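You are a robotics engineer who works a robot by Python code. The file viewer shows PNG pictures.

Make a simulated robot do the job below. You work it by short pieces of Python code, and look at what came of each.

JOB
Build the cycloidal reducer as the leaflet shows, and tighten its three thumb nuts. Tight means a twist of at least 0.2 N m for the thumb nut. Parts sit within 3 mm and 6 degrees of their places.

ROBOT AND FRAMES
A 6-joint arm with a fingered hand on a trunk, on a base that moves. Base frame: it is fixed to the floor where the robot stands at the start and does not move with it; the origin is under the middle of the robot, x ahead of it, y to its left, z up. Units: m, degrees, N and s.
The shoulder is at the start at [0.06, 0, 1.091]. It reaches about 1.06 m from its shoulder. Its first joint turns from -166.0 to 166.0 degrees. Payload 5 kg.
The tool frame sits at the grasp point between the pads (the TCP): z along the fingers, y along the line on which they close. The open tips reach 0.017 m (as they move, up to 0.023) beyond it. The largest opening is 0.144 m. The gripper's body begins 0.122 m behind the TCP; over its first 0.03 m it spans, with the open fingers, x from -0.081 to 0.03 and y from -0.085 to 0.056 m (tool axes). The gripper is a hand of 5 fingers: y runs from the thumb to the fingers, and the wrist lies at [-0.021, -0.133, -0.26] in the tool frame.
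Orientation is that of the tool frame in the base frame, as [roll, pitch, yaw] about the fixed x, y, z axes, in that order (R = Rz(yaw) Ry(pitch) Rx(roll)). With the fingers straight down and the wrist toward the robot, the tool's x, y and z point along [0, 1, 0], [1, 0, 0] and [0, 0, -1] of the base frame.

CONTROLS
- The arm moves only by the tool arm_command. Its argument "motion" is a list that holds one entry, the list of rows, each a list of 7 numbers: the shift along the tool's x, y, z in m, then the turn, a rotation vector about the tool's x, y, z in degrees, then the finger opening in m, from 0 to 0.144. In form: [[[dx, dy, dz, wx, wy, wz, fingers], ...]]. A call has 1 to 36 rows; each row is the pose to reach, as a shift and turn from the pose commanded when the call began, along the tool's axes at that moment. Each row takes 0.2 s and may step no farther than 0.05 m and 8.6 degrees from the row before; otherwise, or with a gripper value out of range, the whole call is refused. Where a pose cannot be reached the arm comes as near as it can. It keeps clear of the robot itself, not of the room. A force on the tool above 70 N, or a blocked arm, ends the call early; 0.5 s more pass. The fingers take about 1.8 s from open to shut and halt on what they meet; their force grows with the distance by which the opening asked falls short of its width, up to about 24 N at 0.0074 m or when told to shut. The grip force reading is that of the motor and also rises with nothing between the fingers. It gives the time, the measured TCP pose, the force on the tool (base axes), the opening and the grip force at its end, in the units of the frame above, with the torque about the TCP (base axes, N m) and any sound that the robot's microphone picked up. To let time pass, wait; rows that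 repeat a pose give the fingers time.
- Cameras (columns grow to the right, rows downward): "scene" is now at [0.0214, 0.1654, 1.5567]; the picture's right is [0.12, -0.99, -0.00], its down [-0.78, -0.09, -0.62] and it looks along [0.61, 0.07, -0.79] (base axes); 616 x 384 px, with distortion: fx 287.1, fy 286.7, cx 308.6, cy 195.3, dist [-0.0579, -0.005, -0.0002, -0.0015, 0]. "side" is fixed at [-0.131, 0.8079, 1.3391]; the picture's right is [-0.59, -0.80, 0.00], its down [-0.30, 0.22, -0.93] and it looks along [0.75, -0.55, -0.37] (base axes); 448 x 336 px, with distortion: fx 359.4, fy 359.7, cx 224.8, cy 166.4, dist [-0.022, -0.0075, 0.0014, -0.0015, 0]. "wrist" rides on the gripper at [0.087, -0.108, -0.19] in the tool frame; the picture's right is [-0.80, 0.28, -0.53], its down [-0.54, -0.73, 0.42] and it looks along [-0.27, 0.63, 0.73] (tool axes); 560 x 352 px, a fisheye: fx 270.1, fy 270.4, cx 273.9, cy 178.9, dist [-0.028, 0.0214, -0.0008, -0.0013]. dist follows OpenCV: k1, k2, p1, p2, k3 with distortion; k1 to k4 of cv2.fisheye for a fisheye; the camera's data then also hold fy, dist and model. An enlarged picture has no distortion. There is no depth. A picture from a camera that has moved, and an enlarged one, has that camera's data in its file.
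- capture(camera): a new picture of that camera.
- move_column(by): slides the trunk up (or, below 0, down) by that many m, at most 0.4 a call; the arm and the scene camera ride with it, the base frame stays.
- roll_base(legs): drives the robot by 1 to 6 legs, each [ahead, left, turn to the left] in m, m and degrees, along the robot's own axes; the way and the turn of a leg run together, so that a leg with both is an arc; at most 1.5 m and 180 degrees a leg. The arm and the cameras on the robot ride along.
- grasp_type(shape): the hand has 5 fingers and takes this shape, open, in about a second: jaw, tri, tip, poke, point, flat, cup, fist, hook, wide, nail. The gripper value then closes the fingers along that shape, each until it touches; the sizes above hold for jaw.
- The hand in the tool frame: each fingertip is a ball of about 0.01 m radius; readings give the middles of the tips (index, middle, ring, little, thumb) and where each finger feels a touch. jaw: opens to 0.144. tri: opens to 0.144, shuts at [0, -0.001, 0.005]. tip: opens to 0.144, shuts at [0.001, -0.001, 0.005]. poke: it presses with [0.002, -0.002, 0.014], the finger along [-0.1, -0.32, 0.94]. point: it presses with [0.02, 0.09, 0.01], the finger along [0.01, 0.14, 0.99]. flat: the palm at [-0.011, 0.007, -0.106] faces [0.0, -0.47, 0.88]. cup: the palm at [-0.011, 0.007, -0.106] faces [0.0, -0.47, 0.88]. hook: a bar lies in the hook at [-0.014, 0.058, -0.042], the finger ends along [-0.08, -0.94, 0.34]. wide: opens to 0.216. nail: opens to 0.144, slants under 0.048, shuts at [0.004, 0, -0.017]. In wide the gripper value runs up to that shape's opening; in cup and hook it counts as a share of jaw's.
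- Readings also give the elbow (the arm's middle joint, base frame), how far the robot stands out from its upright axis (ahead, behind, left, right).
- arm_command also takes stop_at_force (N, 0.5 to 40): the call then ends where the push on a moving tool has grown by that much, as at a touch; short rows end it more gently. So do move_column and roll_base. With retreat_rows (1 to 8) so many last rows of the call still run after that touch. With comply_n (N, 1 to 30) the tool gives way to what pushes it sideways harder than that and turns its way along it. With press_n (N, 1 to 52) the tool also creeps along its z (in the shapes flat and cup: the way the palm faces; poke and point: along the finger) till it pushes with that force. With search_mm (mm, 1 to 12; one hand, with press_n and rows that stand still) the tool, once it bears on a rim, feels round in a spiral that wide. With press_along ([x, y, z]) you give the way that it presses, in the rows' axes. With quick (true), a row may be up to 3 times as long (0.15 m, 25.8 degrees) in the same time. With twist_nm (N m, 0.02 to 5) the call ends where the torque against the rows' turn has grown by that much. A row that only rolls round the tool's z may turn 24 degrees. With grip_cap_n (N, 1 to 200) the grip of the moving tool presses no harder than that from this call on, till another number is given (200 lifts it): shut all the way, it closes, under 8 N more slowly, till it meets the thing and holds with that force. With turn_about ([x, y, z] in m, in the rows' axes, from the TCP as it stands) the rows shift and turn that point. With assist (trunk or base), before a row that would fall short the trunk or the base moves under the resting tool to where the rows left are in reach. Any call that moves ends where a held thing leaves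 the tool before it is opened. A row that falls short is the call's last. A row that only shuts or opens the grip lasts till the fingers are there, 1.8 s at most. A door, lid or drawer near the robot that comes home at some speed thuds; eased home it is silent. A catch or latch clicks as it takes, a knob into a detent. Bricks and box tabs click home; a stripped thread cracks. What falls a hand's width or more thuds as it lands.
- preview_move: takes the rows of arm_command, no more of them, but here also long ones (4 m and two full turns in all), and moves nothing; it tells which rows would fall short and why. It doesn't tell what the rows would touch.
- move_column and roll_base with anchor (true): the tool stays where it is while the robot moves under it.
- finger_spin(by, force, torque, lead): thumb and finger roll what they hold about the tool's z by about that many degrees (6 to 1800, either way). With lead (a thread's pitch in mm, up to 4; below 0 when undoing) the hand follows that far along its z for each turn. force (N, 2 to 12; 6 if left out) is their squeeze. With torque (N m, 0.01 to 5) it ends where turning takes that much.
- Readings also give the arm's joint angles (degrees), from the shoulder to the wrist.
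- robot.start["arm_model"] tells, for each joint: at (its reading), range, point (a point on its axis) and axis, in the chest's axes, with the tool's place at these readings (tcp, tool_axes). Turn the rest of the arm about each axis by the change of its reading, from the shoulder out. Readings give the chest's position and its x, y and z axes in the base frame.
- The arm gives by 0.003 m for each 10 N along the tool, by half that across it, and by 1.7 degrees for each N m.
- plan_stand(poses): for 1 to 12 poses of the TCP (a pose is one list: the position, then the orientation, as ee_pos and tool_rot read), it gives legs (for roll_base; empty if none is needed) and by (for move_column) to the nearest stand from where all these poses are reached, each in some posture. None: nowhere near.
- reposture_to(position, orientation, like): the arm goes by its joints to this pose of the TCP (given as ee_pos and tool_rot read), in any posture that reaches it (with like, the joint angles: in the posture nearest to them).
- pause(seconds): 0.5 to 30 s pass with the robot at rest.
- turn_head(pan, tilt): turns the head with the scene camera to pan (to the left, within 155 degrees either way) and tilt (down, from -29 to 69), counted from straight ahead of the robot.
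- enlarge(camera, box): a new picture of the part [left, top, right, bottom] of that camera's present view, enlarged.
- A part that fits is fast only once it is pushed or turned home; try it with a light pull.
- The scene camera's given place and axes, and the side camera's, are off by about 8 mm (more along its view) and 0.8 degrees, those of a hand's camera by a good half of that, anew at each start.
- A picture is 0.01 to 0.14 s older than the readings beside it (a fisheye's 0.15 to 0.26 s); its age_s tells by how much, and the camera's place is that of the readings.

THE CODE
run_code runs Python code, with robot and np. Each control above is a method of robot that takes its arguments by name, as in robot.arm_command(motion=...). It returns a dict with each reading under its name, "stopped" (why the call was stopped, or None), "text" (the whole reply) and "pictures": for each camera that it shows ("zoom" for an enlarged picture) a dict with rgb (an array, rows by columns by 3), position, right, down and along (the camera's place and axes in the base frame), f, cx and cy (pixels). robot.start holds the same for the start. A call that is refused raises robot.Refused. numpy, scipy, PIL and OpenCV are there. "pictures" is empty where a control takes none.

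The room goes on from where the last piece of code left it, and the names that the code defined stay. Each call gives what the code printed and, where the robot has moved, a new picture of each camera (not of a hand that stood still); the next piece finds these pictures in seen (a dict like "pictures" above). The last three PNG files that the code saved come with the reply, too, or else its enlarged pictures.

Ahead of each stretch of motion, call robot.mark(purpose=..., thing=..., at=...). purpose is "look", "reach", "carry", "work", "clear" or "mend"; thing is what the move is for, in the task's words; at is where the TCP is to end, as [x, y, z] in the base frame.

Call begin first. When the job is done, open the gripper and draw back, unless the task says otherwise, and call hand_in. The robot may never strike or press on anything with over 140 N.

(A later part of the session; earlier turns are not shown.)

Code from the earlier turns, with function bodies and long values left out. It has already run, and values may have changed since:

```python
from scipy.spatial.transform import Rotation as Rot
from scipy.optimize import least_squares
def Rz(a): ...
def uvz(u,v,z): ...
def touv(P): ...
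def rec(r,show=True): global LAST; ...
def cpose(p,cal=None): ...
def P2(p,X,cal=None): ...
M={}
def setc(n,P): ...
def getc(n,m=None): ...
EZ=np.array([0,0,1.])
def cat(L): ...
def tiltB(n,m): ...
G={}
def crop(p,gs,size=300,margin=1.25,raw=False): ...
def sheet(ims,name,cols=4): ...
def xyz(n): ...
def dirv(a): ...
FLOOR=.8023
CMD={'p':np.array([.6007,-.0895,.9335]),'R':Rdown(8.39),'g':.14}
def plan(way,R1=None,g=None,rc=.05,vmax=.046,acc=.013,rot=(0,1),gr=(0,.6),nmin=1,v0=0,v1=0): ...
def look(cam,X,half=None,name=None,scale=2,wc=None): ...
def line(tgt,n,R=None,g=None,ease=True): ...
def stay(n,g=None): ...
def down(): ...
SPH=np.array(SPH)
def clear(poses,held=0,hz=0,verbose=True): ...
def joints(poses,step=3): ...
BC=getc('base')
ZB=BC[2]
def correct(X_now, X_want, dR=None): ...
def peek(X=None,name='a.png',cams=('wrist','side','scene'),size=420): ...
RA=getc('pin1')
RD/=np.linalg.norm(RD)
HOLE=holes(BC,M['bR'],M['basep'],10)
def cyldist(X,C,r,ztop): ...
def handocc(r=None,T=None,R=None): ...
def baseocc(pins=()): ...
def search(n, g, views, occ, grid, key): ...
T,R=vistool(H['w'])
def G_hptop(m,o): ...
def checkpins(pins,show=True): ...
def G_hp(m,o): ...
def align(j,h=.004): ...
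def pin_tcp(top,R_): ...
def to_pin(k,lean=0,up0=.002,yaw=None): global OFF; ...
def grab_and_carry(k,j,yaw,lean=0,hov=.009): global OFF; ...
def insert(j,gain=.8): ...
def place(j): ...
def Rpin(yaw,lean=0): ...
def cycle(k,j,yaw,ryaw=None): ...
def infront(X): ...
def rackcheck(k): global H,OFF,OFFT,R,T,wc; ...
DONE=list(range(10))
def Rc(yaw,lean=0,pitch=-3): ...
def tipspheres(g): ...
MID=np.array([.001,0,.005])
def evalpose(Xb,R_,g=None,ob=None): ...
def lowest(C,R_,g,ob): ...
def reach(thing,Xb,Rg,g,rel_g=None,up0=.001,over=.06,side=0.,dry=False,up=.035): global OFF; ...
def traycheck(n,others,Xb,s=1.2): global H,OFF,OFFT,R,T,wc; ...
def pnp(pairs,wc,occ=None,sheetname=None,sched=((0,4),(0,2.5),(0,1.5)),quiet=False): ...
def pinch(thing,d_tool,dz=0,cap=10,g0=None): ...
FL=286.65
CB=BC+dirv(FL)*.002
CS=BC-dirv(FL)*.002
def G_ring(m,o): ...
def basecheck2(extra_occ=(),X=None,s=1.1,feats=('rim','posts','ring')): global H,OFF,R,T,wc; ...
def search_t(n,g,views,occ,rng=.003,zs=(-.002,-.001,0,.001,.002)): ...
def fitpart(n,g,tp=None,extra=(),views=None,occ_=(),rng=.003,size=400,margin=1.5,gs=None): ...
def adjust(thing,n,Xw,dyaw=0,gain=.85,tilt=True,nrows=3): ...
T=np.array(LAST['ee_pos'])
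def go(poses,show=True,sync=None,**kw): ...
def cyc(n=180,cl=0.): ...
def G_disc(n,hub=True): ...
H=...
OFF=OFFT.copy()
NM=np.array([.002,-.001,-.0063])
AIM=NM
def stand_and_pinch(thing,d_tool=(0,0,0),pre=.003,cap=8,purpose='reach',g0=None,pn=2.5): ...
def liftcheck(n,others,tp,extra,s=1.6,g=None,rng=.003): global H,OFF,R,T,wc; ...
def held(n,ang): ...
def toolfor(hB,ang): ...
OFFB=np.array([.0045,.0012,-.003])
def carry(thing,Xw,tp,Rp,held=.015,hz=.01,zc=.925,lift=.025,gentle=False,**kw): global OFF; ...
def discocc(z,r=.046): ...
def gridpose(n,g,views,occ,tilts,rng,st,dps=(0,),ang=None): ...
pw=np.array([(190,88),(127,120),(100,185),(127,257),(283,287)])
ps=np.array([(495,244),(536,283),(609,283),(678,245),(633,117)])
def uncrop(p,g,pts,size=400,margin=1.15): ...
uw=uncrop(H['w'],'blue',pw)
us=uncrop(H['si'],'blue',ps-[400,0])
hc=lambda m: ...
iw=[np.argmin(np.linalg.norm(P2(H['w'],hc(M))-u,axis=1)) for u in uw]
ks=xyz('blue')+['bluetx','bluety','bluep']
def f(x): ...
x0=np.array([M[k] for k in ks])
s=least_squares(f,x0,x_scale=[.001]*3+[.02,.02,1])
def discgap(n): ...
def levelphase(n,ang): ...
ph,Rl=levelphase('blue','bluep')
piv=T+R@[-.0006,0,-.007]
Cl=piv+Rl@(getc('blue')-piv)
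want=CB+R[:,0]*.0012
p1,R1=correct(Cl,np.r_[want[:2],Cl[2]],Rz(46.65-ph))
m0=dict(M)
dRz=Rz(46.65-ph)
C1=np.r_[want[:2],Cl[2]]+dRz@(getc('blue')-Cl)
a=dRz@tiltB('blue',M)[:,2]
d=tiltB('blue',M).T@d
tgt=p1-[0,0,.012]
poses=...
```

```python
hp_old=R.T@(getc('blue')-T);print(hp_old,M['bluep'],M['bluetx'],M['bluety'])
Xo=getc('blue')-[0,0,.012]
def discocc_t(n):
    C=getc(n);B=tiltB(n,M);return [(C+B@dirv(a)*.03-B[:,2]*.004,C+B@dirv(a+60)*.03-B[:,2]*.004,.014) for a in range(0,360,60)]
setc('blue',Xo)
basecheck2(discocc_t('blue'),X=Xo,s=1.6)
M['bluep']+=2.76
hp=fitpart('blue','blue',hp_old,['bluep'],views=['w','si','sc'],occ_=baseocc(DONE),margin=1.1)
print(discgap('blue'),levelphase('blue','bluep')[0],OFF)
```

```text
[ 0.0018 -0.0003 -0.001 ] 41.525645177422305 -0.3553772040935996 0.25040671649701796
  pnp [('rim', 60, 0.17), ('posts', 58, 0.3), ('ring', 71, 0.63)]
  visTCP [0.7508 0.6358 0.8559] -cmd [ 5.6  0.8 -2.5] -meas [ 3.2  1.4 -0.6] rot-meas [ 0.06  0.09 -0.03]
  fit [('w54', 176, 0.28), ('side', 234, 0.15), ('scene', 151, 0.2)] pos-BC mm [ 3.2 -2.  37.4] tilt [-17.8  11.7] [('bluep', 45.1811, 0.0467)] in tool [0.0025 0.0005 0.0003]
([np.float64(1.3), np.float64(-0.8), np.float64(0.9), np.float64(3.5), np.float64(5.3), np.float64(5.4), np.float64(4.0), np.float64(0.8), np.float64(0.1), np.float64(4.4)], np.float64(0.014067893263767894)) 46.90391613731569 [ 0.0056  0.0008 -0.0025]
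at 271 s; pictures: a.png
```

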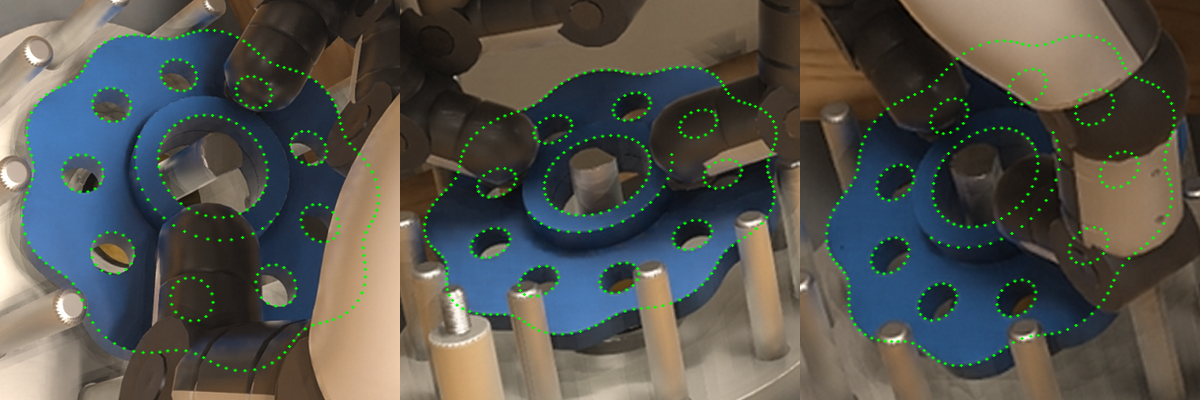

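```python
P0=CMD['p'].copy()
poses=[(P0+np.array(d)*1e-3,CMD['R'],0.) for d in[(-1.0,-.5,-2),(-1.2,-.5,-4.5),(-1.2,-.7,-7),(-1.,-1.,-9),(-1.,-1.,-9)]]
robot.mark(purpose='carry',thing='blue disc',at=[float(x) for x in poses[-1][0]])
r=go(poses,stop_at_force=4)
peek(BC+[0,0,.03])
```

```text
[0.7468, 0.6331, 0.8476] [177.9, 0.8, 146.8] F [-0.1, 1.4, 0.7] M [-0.02, 0.05, -0.05] open 0.03 3.4 meas-cmd [ 2.5 -0.9 -1.8] [[0.0019, 0.0191, -0.0071], None, None, None, [-0.0009, -0.0216, -0.0076]] None
at 273 s; pictures: scene, wrist, side, a.png
```

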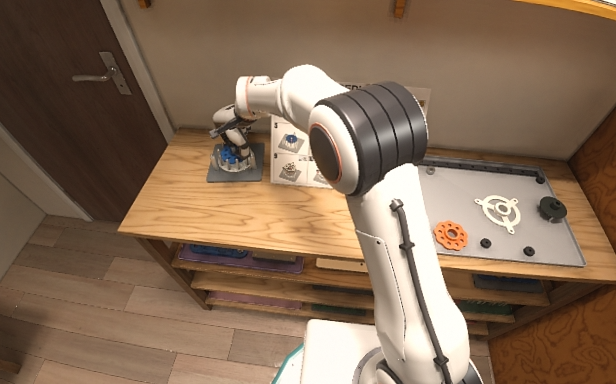

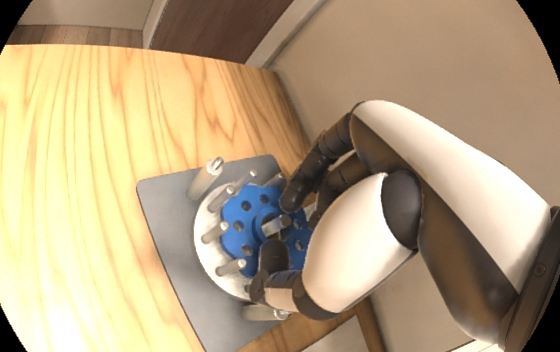

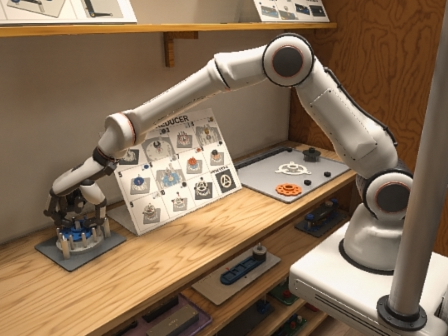

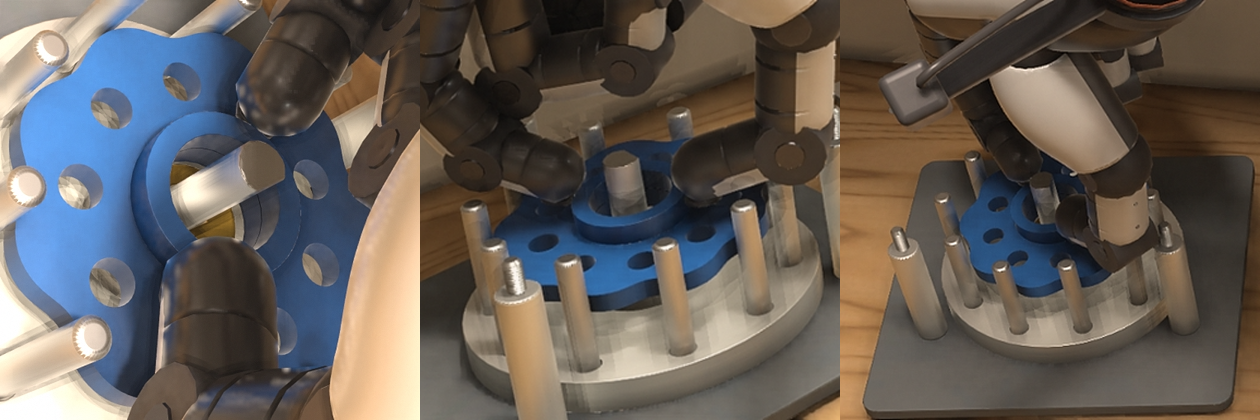

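```python
Xo=getc('blue')-[0.001,0,.009]
setc('blue',Xo);M['bluetx']*=.3;M['bluety']*=.3;M['bluep']=46.6
basecheck2(discocc_t('blue'),X=Xo,s=1.6)
occ=[(a,b,r*.9) for a,b,r in handocc(T=T,R=R)]+baseocc(DONE)
C=getc('blue')
best=search('blue','blue',['w','si','sc'],occ,[{'bluex':C[0]+x,'bluey':C[1]+y,'bluez':C[2]+z,'bluetx':-.82*np.radians(t),'bluety':.57*np.radians(t)} for x in(-.002,-.001,0,.001) for y in(-.001,0,.001) for z in(-.002,-.001,0,.001) for t in(0,3,6,9,12)],None)
hp=fitpart('blue','blue',None,['bluep'],views=['w','si','sc'],occ_=baseocc(DONE),margin=1.1)
print(discgap('blue'),levelphase('blue','bluep')[0],OFF,(getc('blue')-CB)*1e3)
```

```text
pnp [('rim', 59, 0.19), ('posts', 60, 0.34), ('ring', 71, 0.6)]
  visTCP [0.7503 0.6351 0.8462] -cmd [ 6.   1.1 -3.3] -meas [ 3.5  2.  -1.4] rot-meas [ 0.    0.1  -0.03]
  fit [('w55', 164, 0.28), ('side', 187, 0.18), ('scene', 134, 0.24)] pos-BC mm [ 0.5 -1.4 28.5] tilt [-3.7  3.2] [('bluep', 48.006, 0.0559)] in tool [ 0.0049  0.0004 -0.0006]
([np.float64(-0.2), np.float64(-0.1), np.float64(-0.0), np.float64(0.3), np.float64(0.6), np.float64(0.9), np.float64(1.1), np.float64(1.2), np.float64(0.4), np.float64(-0.1)], np.float64(0.016755780435601553)) 48.10682878991733 [ 0.006   0.0011 -0.0033] [-0.0546  0.4756 28.5275]
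at 273 s; pictures: a.png
```

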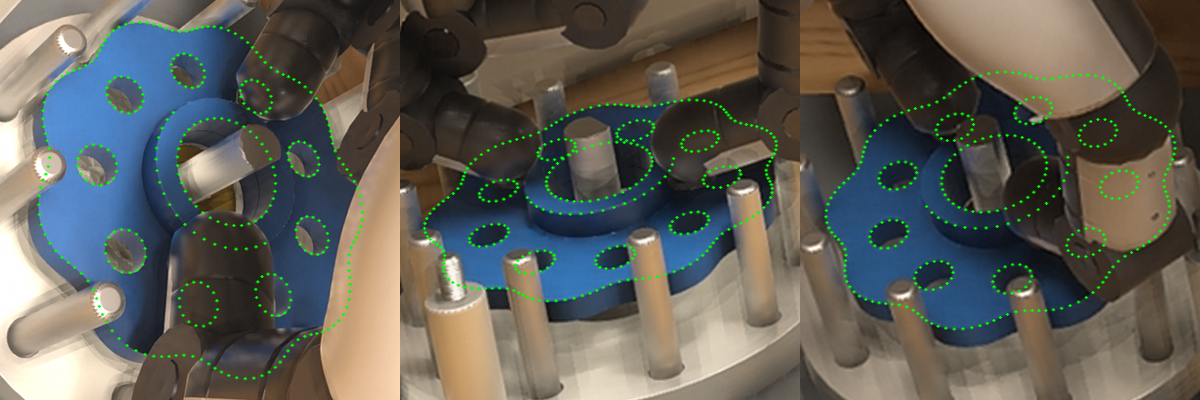

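```python
X=getc('blue');p2,R2=correct(X,X+[0,-.0005,-.0015],Rz(-1.3))
robot.mark(purpose='carry',thing='blue disc',at=[float(x) for x in p2])
r=go(line(p2,2,R2)+[(p2,R2,0.)],stop_at_force=4)
robot.mark(purpose='clear',thing='blue disc',at=[float(x) for x in p2])
r=go(stay(1,.040)+stay(1,.040))
peek(BC+[0,0,.03])
```

```text
[0.7469, 0.6334, 0.847] [177.7, 1.2, 145.7] F [-1.3, 1.6, 0.9] M [-0.04, 0.02, -0.05] open 0.0294 6.1 meas-cmd [ 2.7 -0.  -0.9] [[0.0015, 0.0199, -0.0053], None, None, None, [-0.001, -0.0282, -0.0101]] None
 [0.7464, 0.6333, 0.847] [177.8, 0.8, 145.4] F [-1.9, 1.7, 2.2] M [-0.12, -0.01, -0.1] open 0.0398 0.1 meas-cmd [ 2.2 -0.1 -0.9] [None, None, None, None, [-0.0077, -0.0438, -0.0153]] None
at 276 s; pictures: scene, wrist, side, a.png
```

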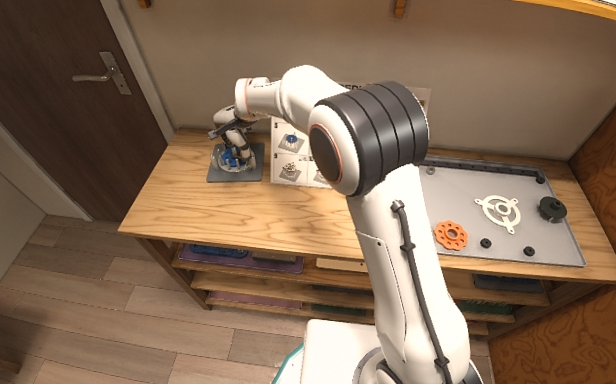

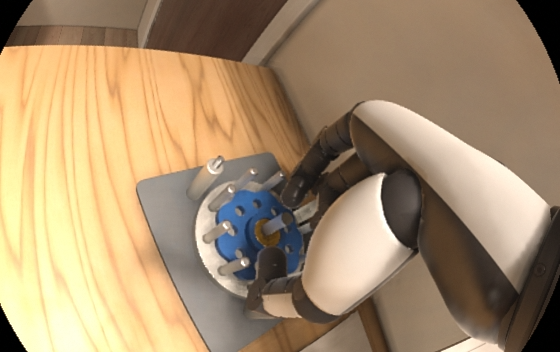

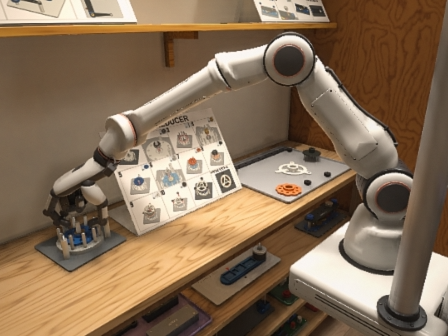

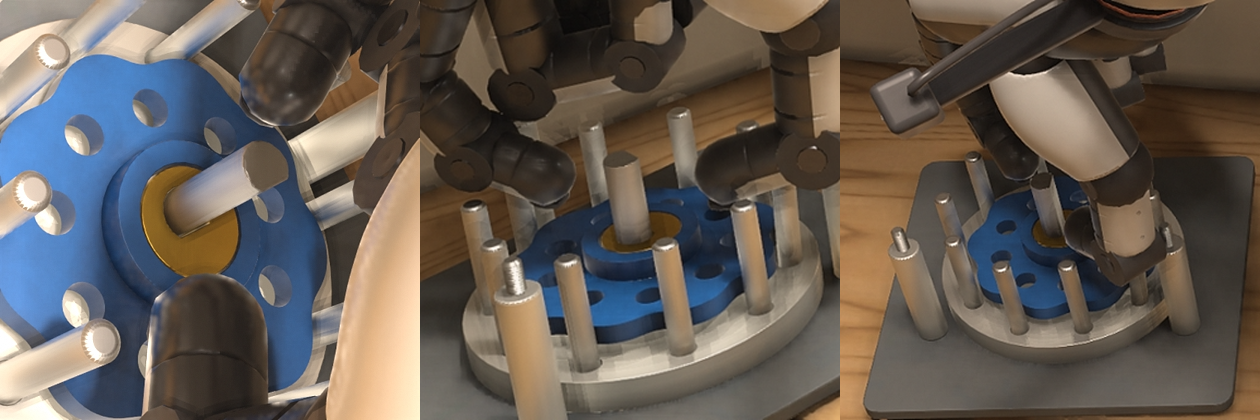

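```python
setc('blue',CB+[0,0,.012]);M['bluetx']=M['bluety']=0;M['bluep']=46.65
basecheck2(discocc(.012),X=getc('blue'),s=1.6)
hp=fitpart('blue','blue',None,['bluep'],views=['w','si','sc'],occ_=baseocc(DONE),margin=1.1,rng=.001)
print((getc('blue')-CB)*1e3)
print(NM,MID,AIM)
```

```text
pnp [('rim', 56, 0.12), ('posts', 45, 0.29), ('ring', 74, 0.57)]
  visTCP [0.749  0.6339 0.8451] -cmd [ 4.8  0.5 -2.8] -meas [ 2.6  0.6 -1.9] rot-meas [ 0.02  0.04 -0.04]
  fit [('w56', 197, 0.3), ('side', 196, 0.23), ('scene', 137, 0.22)] pos-BC mm [ 0.6 -2.  12.4] tilt [0.1 0. ] [('bluep', 48.1362, 0.0566)] in tool [0.0044 0.0011 0.0145]
[ 0.0482 -0.0387 12.367 ]
[ 0.002  -0.001  -0.0063] [0.001 0.    0.005] [ 0.002  -0.001  -0.0063]
at 276 s; pictures: a.png
```

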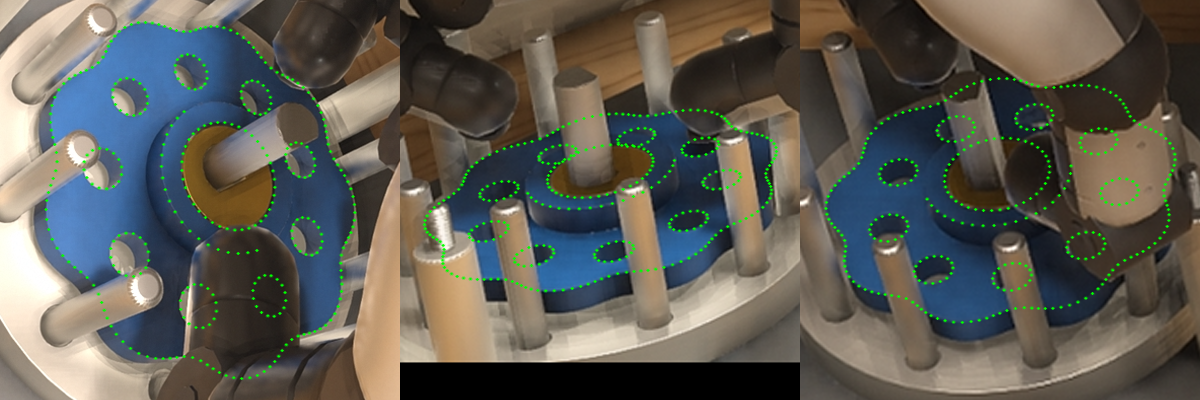

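```python
print(np.round(SPH,3))
S=getc('steel');print(touv(S),RA,RD,[ (k,M[k]) for k in M if k.startswith('steel') or k.startswith('brass')])
Nn=np.cross(RD,EZ);print('rack gap',(RA-S)@Nn)
for yw in(-35,-40,-45,-50,-55):
    for ln in(0,6,12,18):
        Rg=Rc(yw,ln,0);Rp=Rz(94.15)@Rg
        print(yw,ln,evalpose(np.r_[S[:2],FLOOR+.0115],Rg),'|',evalpose(np.r_[CS[:2],ZB+.05],Rp))
```

```text
[[-0.062  0.038 -0.1    0.02 ]
 [-0.062  0.01  -0.12   0.02 ]
 [-0.062 -0.02  -0.138  0.02 ]
 [-0.062 -0.04  -0.15   0.02 ]
 [-0.04   0.038 -0.1    0.02 ]
 [-0.04   0.01  -0.12   0.02 ]
 [-0.04  -0.02  -0.138  0.02 ]
 [-0.04  -0.04  -0.15   0.02 ]
 [-0.015  0.038 -0.1    0.02 ]
 [-0.015  0.01  -0.12   0.02 ]
 [-0.015 -0.02  -0.138  0.02 ]
 [-0.015 -0.04  -0.15   0.02 ]
 [ 0.012  0.038 -0.1    0.02 ]
 [ 0.012  0.01  -0.12   0.02 ]
 [ 0.012 -0.02  -0.138  0.02 ]
 [ 0.012 -0.04  -0.15   0.02 ]
 [-0.021 -0.055 -0.16   0.05 ]
 [-0.021 -0.091 -0.204  0.055]
 [-0.021 -0.133 -0.26   0.07 ]
 [ 0.087 -0.115 -0.2    0.03 ]
 [ 0.05  -0.11  -0.21   0.02 ]
 [-0.056  0.    -0.07   0.015]
 [-0.058  0.03  -0.072  0.015]
 [-0.036  0.    -0.058  0.015]
 [-0.036  0.032 -0.062  0.015]
 [-0.014  0.005 -0.045  0.014]
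 [-0.014  0.035 -0.055  0.014]
 [ 0.008 -0.045 -0.09   0.026]
 [ 0.005 -0.05  -0.055  0.016]
 [ 0.     0.045 -0.045  0.014]
 [ 0.     0.035  0.     0.012]
 [ 0.    -0.035  0.     0.012]
 [ 0.    -0.055 -0.025  0.015]]
[ 0.8595 -0.094   0.8185] [0.8976 0.0594 0.8555] [ 0.1389 -0.9903  0.    ] [('steelx', 0.8640521457237925), ('steely', 0.030329055898911866), ('steelz', 0.818486200483387), ('brassx', 0.7467507089833237), ('brassy', 0.6377410594057034), ('brassz', 0.8383474051486941), ('steelp', 192.53864169256138), ('steele', 0.002), ('brassp', 286.65), ('brasse', -0.002), ('brasstx', 0.0), ('brassty', 0.0)]
rack gap -0.03726815862059379
-35 0 leaf 15 wall 66 right 408 J4 110 J5 -51 J6 24 J7 58 e 0 | leaf 41 wall 60 right 927 J4 76 J5 16 J6 41 J7 -54 e 0
-35 6 leaf 23 wall 72 right 399 J4 112 J5 -41 J6 16 J7 53 e 0 | leaf 25 wall 51 right 913 J4 73 J5 21 J6 48 J7 -59 e 0
-35 12 leaf 31 wall 79 right 391 J4 114 J5 -17 J6 10 J7 34 e 0 | leaf 7 wall 42 right 899 J4 69 J5 24 J6 54 J7 -62 e 0
-35 18 leaf 34 wall 82 right 384 J4 116 J5 42 J6 7 J7 -22 e 0 | leaf -14 wall 35 right 886 J4 66 J5 26 J6 60 J7 -64 e 0
-40 0 leaf 13 wall 67 right 408 J4 109 J5 -56 J6 28 J7 65 e 0 | leaf 42 wall 60 right 932 J4 78 J5 13 J6 38 J7 -45 e 0
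-40 6 leaf 20 wall 74 right 400 J4 112 J5 -50 J6 20 J7 65 e 0 | leaf 28 wall 51 right 916 J4 75 J5 19 J6 43 J7 -51 e 0
-40 12 leaf 27 wall 82 right 393 J4 115 J5 -40 J6 12 J7 61 e 0 | leaf 12 wall 43 right 900 J4 73 J5 24 J6 49 J7 -56 e 0
-40 18 leaf 30 wall 86 right 386 J4 117 J5 -2 J6 5 J7 28 e 0 | leaf -5 wall 36 right 885 J4 70 J5 28 J6 55 J7 -59 e 0
-45 0 leaf 5 wall 69 right 410 J4 108 J5 -59 J6 33 J7 70 e 0 | leaf 42 wall 61 right 938 J4 79 J5 8 J6 35 J7 -35 e 0
-45 6 leaf 17 wall 77 right 402 J4 112 J5 -56 J6 24 J7 73 e 0 | leaf 28 wall 53 right 920 J4 78 J5 17 J6 39 J7 -43 e 0
-45 12 leaf 23 wall 84 right 395 J4 115 J5 -53 J6 16 J7 77 e 0 | leaf 14 wall 45 right 902 J4 76 J5 23 J6 44 J7 -49 e 0
-45 18 leaf 26 wall 89 right 389 J4 118 J5 -49 J6 7 J7 79 e 0 | leaf -2 wall 39 right 885 J4 74 J5 29 J6 49 J7 -54 e 0
-50 0 leaf -6 wall 71 right 411 J4 107 J5 -61 J6 37 J7 74 e 0 | leaf 44 wall 62 right 944 J4 80 J5 2 J6 33 J7 -24 e 0
-50 6 leaf 13 wall 79 right 405 J4 111 J5 -59 J6 29 J7 79 e 0 | leaf 27 wall 55 right 925 J4 79 J5 13 J6 36 J7 -33 e 0
-50 12 leaf 20 wall 88 right 398 J4 115 J5 -60 J6 20 J7 86 e 0 | leaf 13 wall 48 right 905 J4 78 J5 22 J6 40 J7 -41 e 0
-50 18 leaf 22 wall 91 right 393 J4 118 J5 -66 J6 12 J7 98 e 0 | leaf 1 wall 42 right 887 J4 77 J5 29 J6 44 J7 -47 e 0
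-55 0 leaf -17 wall 73 right 414 J4 106 J5 -62 J6 42 J7 77 e 0 | leaf 46 wall 64 right 952 J4 81 J5 -6 J6 32 J7 -12 e 0
-55 6 leaf 3 wall 82 right 408 J4 110 J5 -62 J6 33 J7 84 e 0 | leaf 29 wall 57 right 930 J4 81 J5 7 J6 33 J7 -22 e 0
-55 12 leaf 16 wall 91 right 402 J4 114 J5 -64 J6 25 J7 93 e 0 | leaf 13 wall 51 right 910 J4 81 J5 19 J6 36 J7 -32 e 0
-55 18 leaf 18 wall 94 right 397 J4 118 J5 -71 J6 17 J7 106 e 0 | leaf -1 wall 46 right 889 J4 80 J5 28 J6 39 J7 -40 e 0
at 276 s; pictures: none, as the robot has not moved
```

```python
print([ (j.get('range')) for j in robot.start['arm_model']['joints']] if 'joints' in robot.start['arm_model'] else robot.start['arm_model'])
AIM=np.array([.0025,-.0003,.005])
Rg=Rc(-45,7,0);Xb=getc('steel')+[0,0,.016]
sv=dict(CMD);CMD['p']=CMD['p']+[0,0,.06];CMD['g']=.144
for side in(0,.03,.06):
    pl=reach('steel cam',Xb,Rg,.032,dry=True,up=.012,side=side,over=.05);print(len(pl))
CMD.update(sv)
```

```text
{'at': [51.2, -16.06, 0.0, 134.08, 27.8, 52.37, -90.8], 'range': [[-164.0, 164.0], [-84.0, 118.0], [0.0, 0.0], [2.0, 147.0], [-164.0, 164.0], [-164.0, 164.0], [-172.0, 172.0]], 'point': [[0.0599, 0.0, -0.1714], [0.0599, 0.0001, 0.0003], [0.0415, 0.0229, 0.1022], [0.0221, 0.047, 0.351], [0.1062, -0.0576, 0.3239], [0.2606, -0.2496, 0.1929], [0.3027, -0.2496, 0.137]], 'axis': [[0.0001, 0.0, -1.0], [0.7793, 0.6266, 0.0001], [0.0, 0.0, 0.0], [0.7793, 0.6266, 0.0001], [0.5533, -0.688, -0.4696], [0.9925, -0.012, 0.1218], [0.6019, 0.0, -0.7986]], 'slides': [False, False, False, False, False, False, False], 'tcp': [0.3939, -0.2283, -0.0673], 'tool_axes': [[0.0, 1.0, 0.0], [1.0, 0.0, 0.0001], [0.0001, 0.0, -1.0]]}
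clear leaflet 0.019 (row 21, sphere 27) wall 0.079 right 0.375
J6 min 24, J4 82..140, max step [ 6.  8.  9. 10.  3. 15.] err 0.0 end [ 11.  17. 112. -51.  25.  68.]
24
clear leaflet 0.019 (row 22, sphere 27) wall 0.079 right 0.361
J6 min 24, J4 82..140, max step [ 6.  7.  9. 10.  3. 14.] err 0.0 end [ 11.  17. 112. -51.  25.  68.]
25
clear leaflet 0.019 (row 22, sphere 27) wall 0.079 right 0.342
J6 min 24, J4 82..140, max step [ 6.  7.  9. 10.  3. 14.] err 0.0 end [ 11.  17. 112. -51.  25.  68.]
25
at 276 s; pictures: none, as the robot has not moved
```

```python
tgt=CMD['p']+[0,0,.062]
robot.mark(purpose='clear',thing='blue disc',at=[float(x) for x in tgt])
r=go([(CMD['p']+[0,0,z],CMD['R'],.040) for z in(.005,.016,.034,.052,.062)])
robot.mark(purpose='reach',thing='steel cam',at=[float(x) for x in Xb])
r=rec(robot.grasp_type(shape='tip'),False);print(r['opening'],r['contact_force'],r['ee_pos']);CMD['g']=.144
LASTTHING='blue disc'
reach('steel cam',Xb,Rg,.032,up=.012,side=.02,over=.05)
e=traycheck('steel',['rack','orange','cover'],Xb)
sheet([crop(H['w'],'steel',500,2.2)],'a.png')
```

```text
[0.7464, 0.6336, 0.9066] [177.8, 0.8, 145.6] F [0.2, -0.9, -0.8] M [-0.02, -0.02, 0.04] open 0.0395 0.1 meas-cmd [ 2.2  0.2 -3.3] None None
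0.1332 [0.2, 1.1, 0.3] [0.7464, 0.6337, 0.9064]
clear leaflet 0.019 (row 22, sphere 27) wall 0.079 right 0.366
J6 min 24, J4 82..140, max step [ 6.  7.  9. 10.  3. 14.] err 0.0 end [ 11.  17. 112. -51.  25.  68.]
None [0.1, 0.8, 0.6] None None [0.0002, 0.026, 0.0051] [0.0005, -0.0269, 0.0046]
  pnp [('steel', 18, 0.61), ('rack', 18, 0.45), ('rack', 18, 0.37), ('rack', 12, 0.68), ('cover', 104, 0.25)]
  visTCP [0.8625 0.0266 0.8429] -cmd [ 4.  -3.   1.7] -meas [ 2.1 -0.1 -0.3] rot-meas [-0.09  0.09  0.02]
  to go (tool, mm) [ 0.4 -0.6  3.8]
at 284 s; pictures: scene, wrist, side, a.png
```

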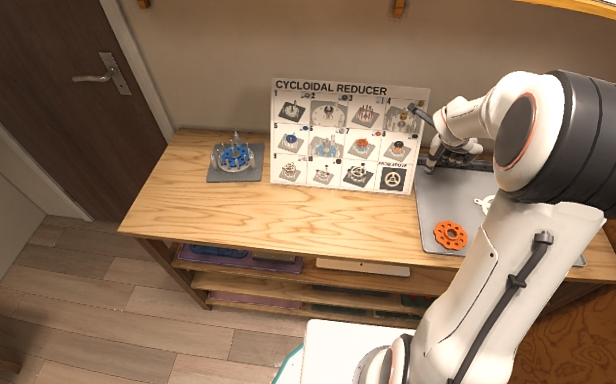

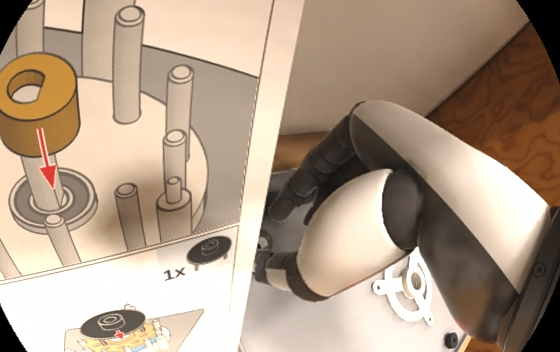

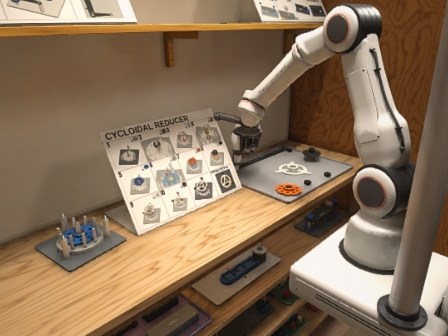

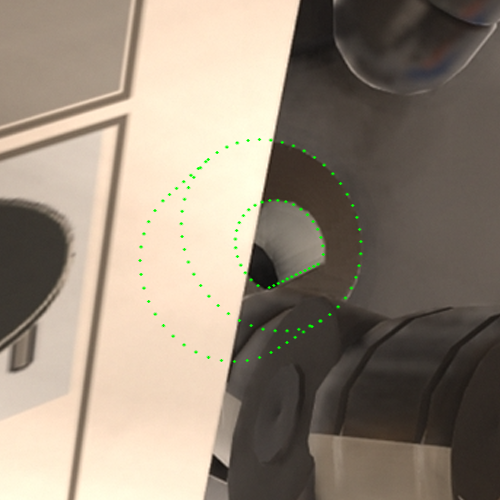

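```python
X=getc('steel')+[0,0,.008]
for v,c in(('si','side'),('sc','scene')): H[v]=look(c,X,1)
sheet([crop(H['si'],'steel',560,3.5),crop(H['sc'],'steel',560,3.5)],'a.png')
Tw=T.copy();Xg=np.r_[getc('steel')[:2],FLOOR+.0125];d=Xg-(T+R@AIM);print(d)
Sx=tipspheres(.032);Xs=T+d+Sx[:,:3]@R.T
Nn=np.cross(EZ,RD);print(Nn)
dist=lambda X:np.hypot(np.maximum(0,(RA-X)@Nn-.011),np.maximum(0,X[:,2]-.81))
print(np.round((dist(Xs)-Sx[:,3])*1e3,1)[:8],np.round((Xs[:,2]-Sx[:,3]-FLOOR)*1e3,1))
```

```text
[-0.      0.0011 -0.0234]
[ 0.9903  0.1389 -0.    ]
[-1.2  0.7  5.6 11.4 11.9 19.  26.  33.1] [ 1.2  7.2 13.1 19.1 19.6 26.7 33.7 40.8  1.7  9.4 17.2 24.9 25.9 36.3 46.7 57.1 41.3 43.3 45.3 47.2 49.5 51.2 52.8 54.5 60.1 61.9 63.7 65.5]
at 284 s; pictures: a.png
```

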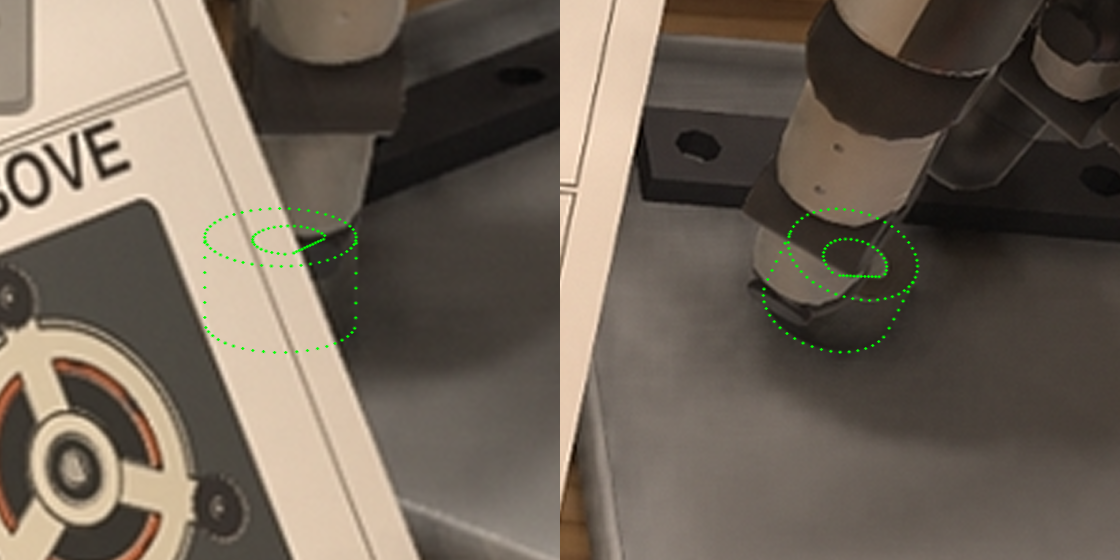

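```python
ft=np.array(LAST['fingertips']);
def ballsG(m,o):
    out=[]
    for k in(0,4):
        C=T+R@ft[k];d=(C-o)/np.linalg.norm(C-o);a=np.cross(d,EZ);a/=np.linalg.norm(a);b=np.cross(d,a);t=np.linspace(0,2*np.pi,40)[:,None]
        X=C+.0102*(np.cos(t)*a+np.sin(t)*b);out.append((X,X+1e-4*(-np.sin(t)*a+np.cos(t)*b)))
    return cat(out)
G['balls']=ballsG
sheet([crop(H[v],'balls',520,1.4) for v in('w','sc','si')],'a.png',3)
```

```text
at 284 s; pictures: a.png
```

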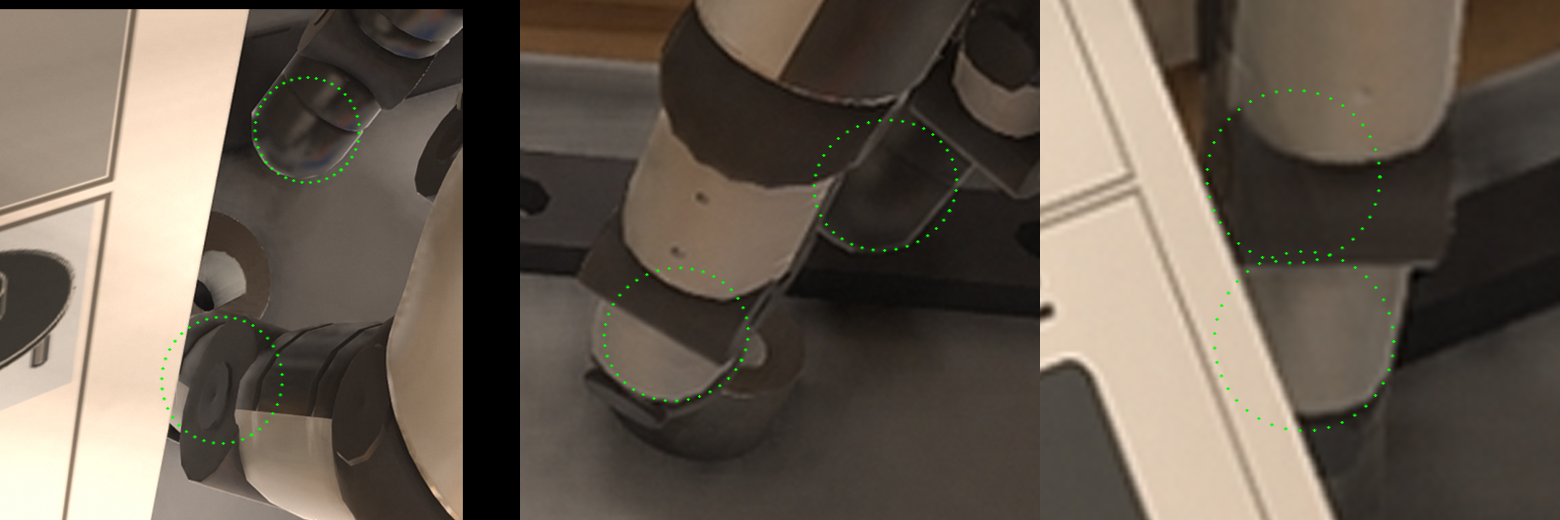

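```python
dxy=d[:2]+(R@np.array([.0008,-.0010,0]))[:2]+[-.0006,0]
tgt=CMD['p']+[dxy[0],dxy[1],-.0175]
robot.mark(purpose='reach',thing='steel cam',at=[float(x) for x in tgt-[0,0,.003]])
poses=[(CMD['p']+[dxy[0],dxy[1],-z],CMD['R'],.032) for z in(.003,.008,.013,.0175)]
r=go(poses,stop_at_force=5)
if not r['stopped']:
    r=go(stay(3),press_n=2.5,press_along=down())
peek(getc('steel'))
```

```text
[0.8592, 0.0317, 0.8239] [179.9, -7.0, 53.3] F [0.1, -0.8, -0.6] M [-0.01, -0.02, 0.03] open 0.0318 0.1 meas-cmd [ 1.7 -0.3  0.3] None None
 [0.8594, 0.0307, 0.8225] [179.9, -7.0, 53.3] F [0.8, 0.2, 0.5] M [0.01, 0.0, -0.03] open 0.0318 0.1 meas-cmd [ 1.9 -1.3  0. ] [None, None, None, None, [-0.0081, -0.0301, 0.0177]] None
at 286 s; pictures: scene, wrist, side, a.png
```

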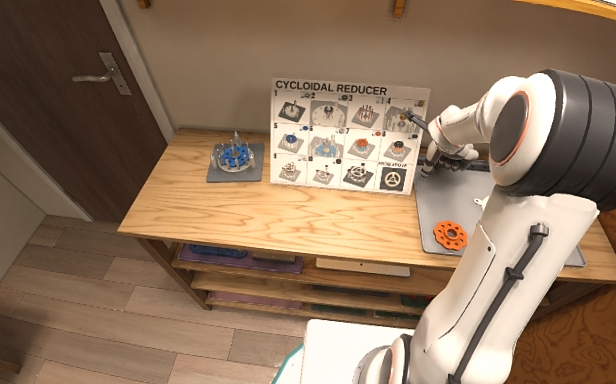

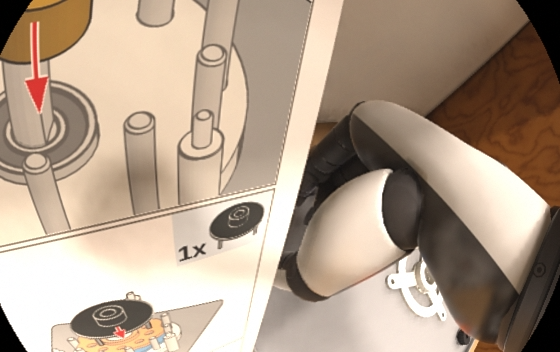

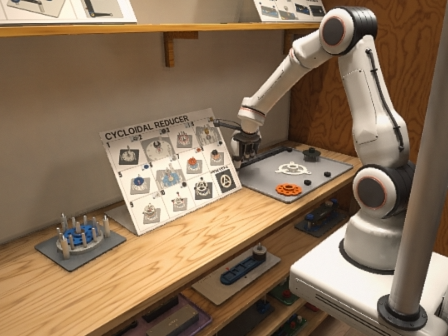

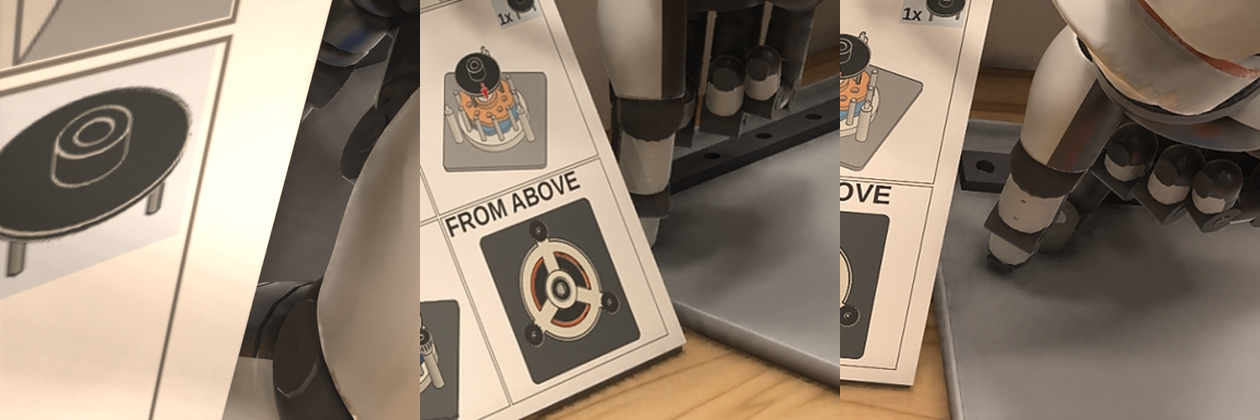

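```python
robot.mark(purpose='reach',thing='steel cam',at=[float(x) for x in CMD['p']])
r=go(stay(2,0.),press_n=3.5,press_along=down(),grip_cap_n=8);print(r['fingertips'])
peek(getc('steel'))
```

```text
[0.8595, 0.0312, 0.8223] [180.0, -7.0, 53.3] F [-1.5, 1.1, 2.1] M [0.04, 0.05, 0.01] open 0.0184 8.1 meas-cmd [ 2.  -0.8  0. ] [[0.0009, 0.0137, 0.0065], None, None, None, [-0.0019, -0.015, 0.0063]] None
[[-0.0009, 0.02, 0.0064], [-0.0116, -0.0044, -0.0821], [-0.0362, -0.009, -0.0915], [-0.0526, -0.0084, -0.1001], [-0.0007, -0.021, 0.0053]]
at 288 s; pictures: scene, wrist, side, a.png
```

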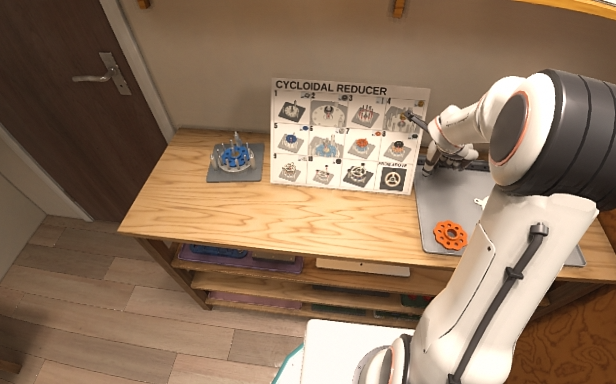

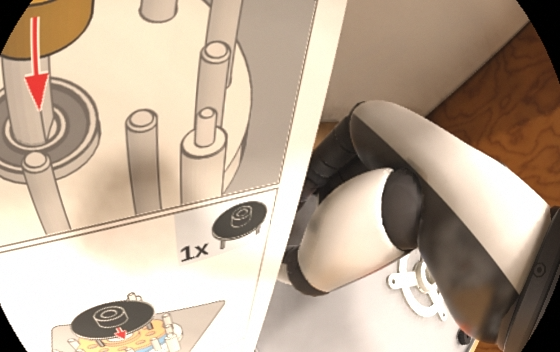

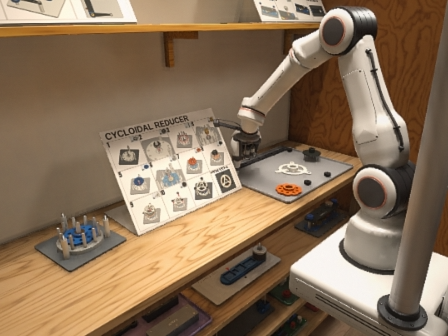

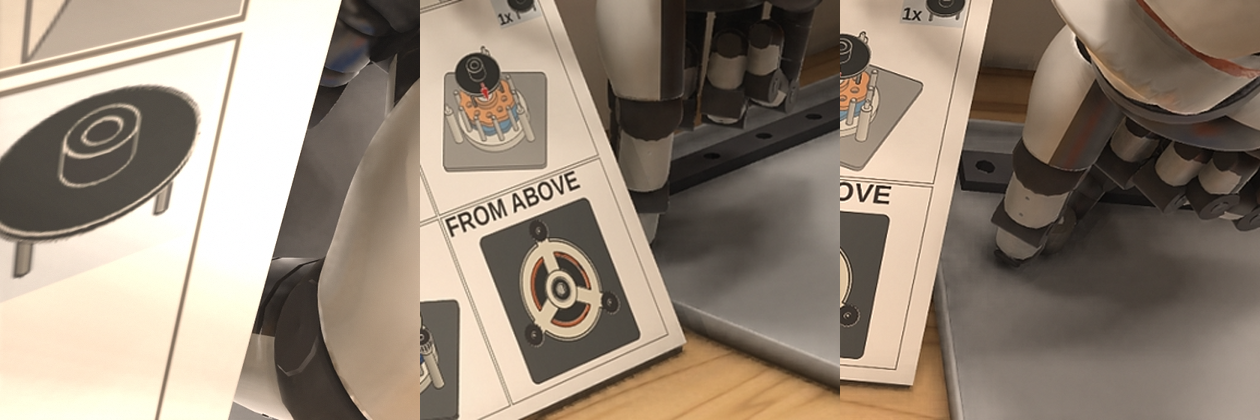

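```python
Tn=np.array(LAST['ee_pos'])+[.0025,-.0005,-.001];tp=CMD['R'].T@(getc('steel')-Tn);print(tp)
tp=np.array([.0005,-.0005,.0028])
Rp=Rz(FL-M['steelp'])@CMD['R'];Xw=CS+[0,0,.0504+.016+.008]
OFF=OFFB.copy();tgt=Xw-Rp@tp-OFF
p0=CMD['p'].copy();pre=[(p0+[0,0,z],CMD['R'],0.) for z in(.002,.006)]
CMD['p']=pre[-1][0]
pl=plan([p0+[0,0,.03],uvz(.68,-.115,.93),uvz(.68,.48,.935),np.r_[tgt[:2],.935],tgt],Rp,rc=[.015,.16,.18,.025],rot=(.12,.88),acc=.010,v0=.003)
CMD['p']=p0;pl=pre+pl
c=clear(pl[1:],.015,.01);Q=joints(pl);print(len(pl))
assert c>.012 and Q[:,4].min()>12 and Q[:,6].max()<1 and len(pl)<=34
robot.mark(purpose='carry',thing='steel cam',at=[float(x) for x in tgt])
r=go(pl+[pl[-1]]*2)
setc('off',[.003,.0012,-.001])
peek(Xw-[0,0,.015])
```

```text
[0.0006 0.0019 0.0029]
clear leaflet 0.013 (row 25, sphere 27) wall 0.052 right 0.392
J6 min 23, J4 76..139, max step [ 6.  8. 10.  9.  4. 13.] err 0.0 end [-32.  35.  77.  15.  43. -42.]
26
 [0.7444, 0.6391, 0.8923] [180.0, -6.7, 147.3] F [0.4, -0.2, -0.7] M [0.0, -0.01, -0.01] open 0.0192 7.6 meas-cmd [ 2.6 -1.2 -6. ] [[0.0007, 0.014, 0.0059], None, None, None, [0.0, -0.0119, 0.0051]] None
at 294 s; pictures: scene, wrist, side, a.png
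```

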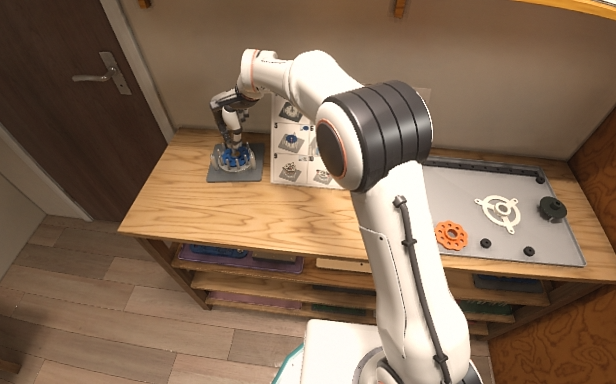

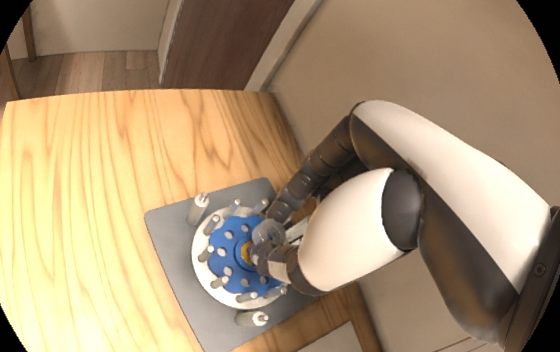

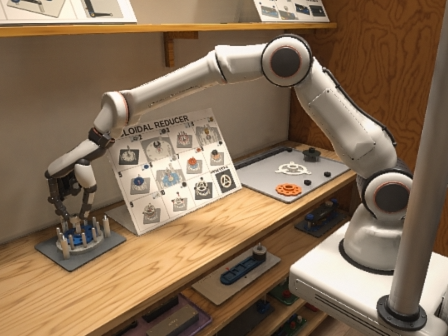

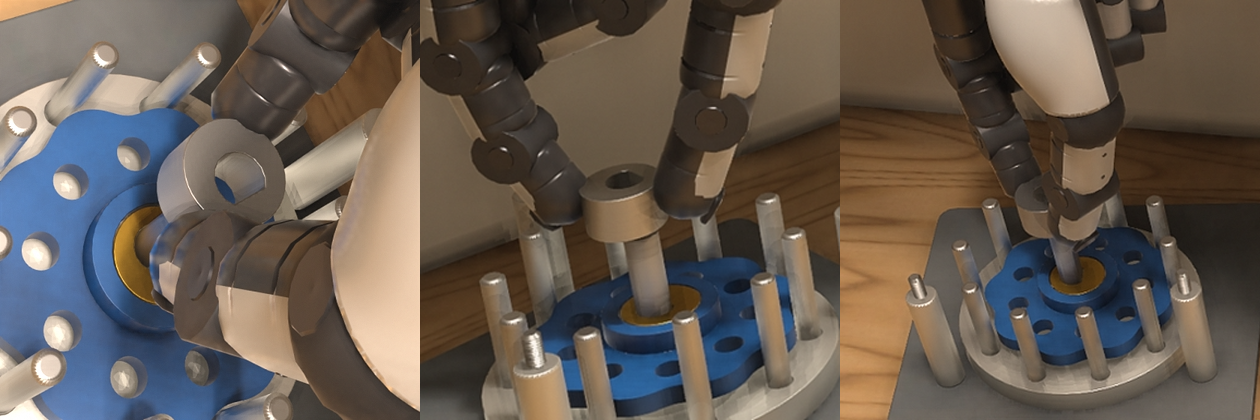

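```python
M['steelp']=FL;M['steeltx']=M['steelty']=0
basecheck2([(Xw-[0,0,.016],Xw,.014)],X=Xw-[0,0,.012],s=1.1)
hp=fitpart('steel','steel',tp,['steelp'],views=['w','si','sc'],size=500,margin=1.6,gs=['steel','shaft'])
print((getc('steel')-CS)*1e3)
```

```text
pnp [('rim', 80, 0.17), ('posts', 85, 0.32), ('ring', 98, 0.47)]
  visTCP [0.7471 0.6405 0.8902] -cmd [ 5.4  0.3 -8.1] -meas [ 2.7  1.4 -2.1] rot-meas [ 0.01 -0.02 -0.04]
  fit [('w58', 57, 0.45), ('side', 96, 0.26), ('scene', 41, 0.27)] pos-BC mm [-0.1  3.6 70.7] tilt [1.2 1. ] [('steelp', 289.2686, 0.9139)] in tool [0.0024 0.0015 0.0016]
[ 0.4596  1.6576 70.7469]
at 294 s; pictures: a.png
```

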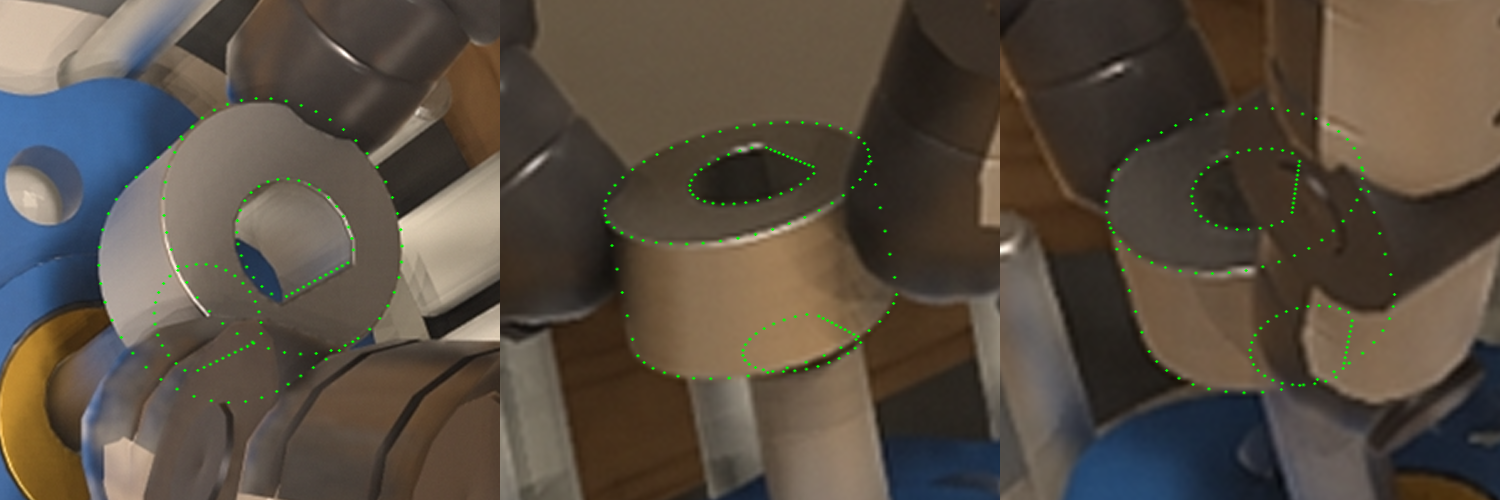

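```python
adjust('steel cam','steel',CS+[0,0,.0687],dyaw=-2.4,gain=.9)
M['steelp']=FL
basecheck2([(Xw-[0,0,.02],Xw-[0,0,.004],.014)],X=Xw-[0,0,.014],s=1.1)
hp=fitpart('steel','steel',hp,['steelp'],views=['w','si','sc'],size=500,margin=1.6,gs=['steel','shaft'],rng=.0015)
print((getc('steel')-CS)*1e3)
```

```text
None [0.1, -0.6, 0.2] [[0.0012, 0.0137, 0.006], None, None, None, [-0.0007, -0.0123, 0.0053]] 0.0192
  pnp [('rim', 82, 0.25), ('posts', 86, 0.27), ('ring', 102, 0.49)]
  visTCP [0.7463 0.639  0.8901] -cmd [ 5.1  0.3 -6.1] -meas [ 1.8  0.6 -0.3] rot-meas [0.03 0.1  0.12]
  fit [('w59', 65, 0.36), ('side', 96, 0.22), ('scene', 31, 0.2)] pos-BC mm [-0.4  2.1 69.8] tilt [-0.1 -0.7] [('steelp', 286.4085, 1.1464)] in tool [0.002  0.0016 0.0024]
[ 0.1371  0.1909 69.7766]
at 295 s; pictures: scene, wrist, side, a.png
```

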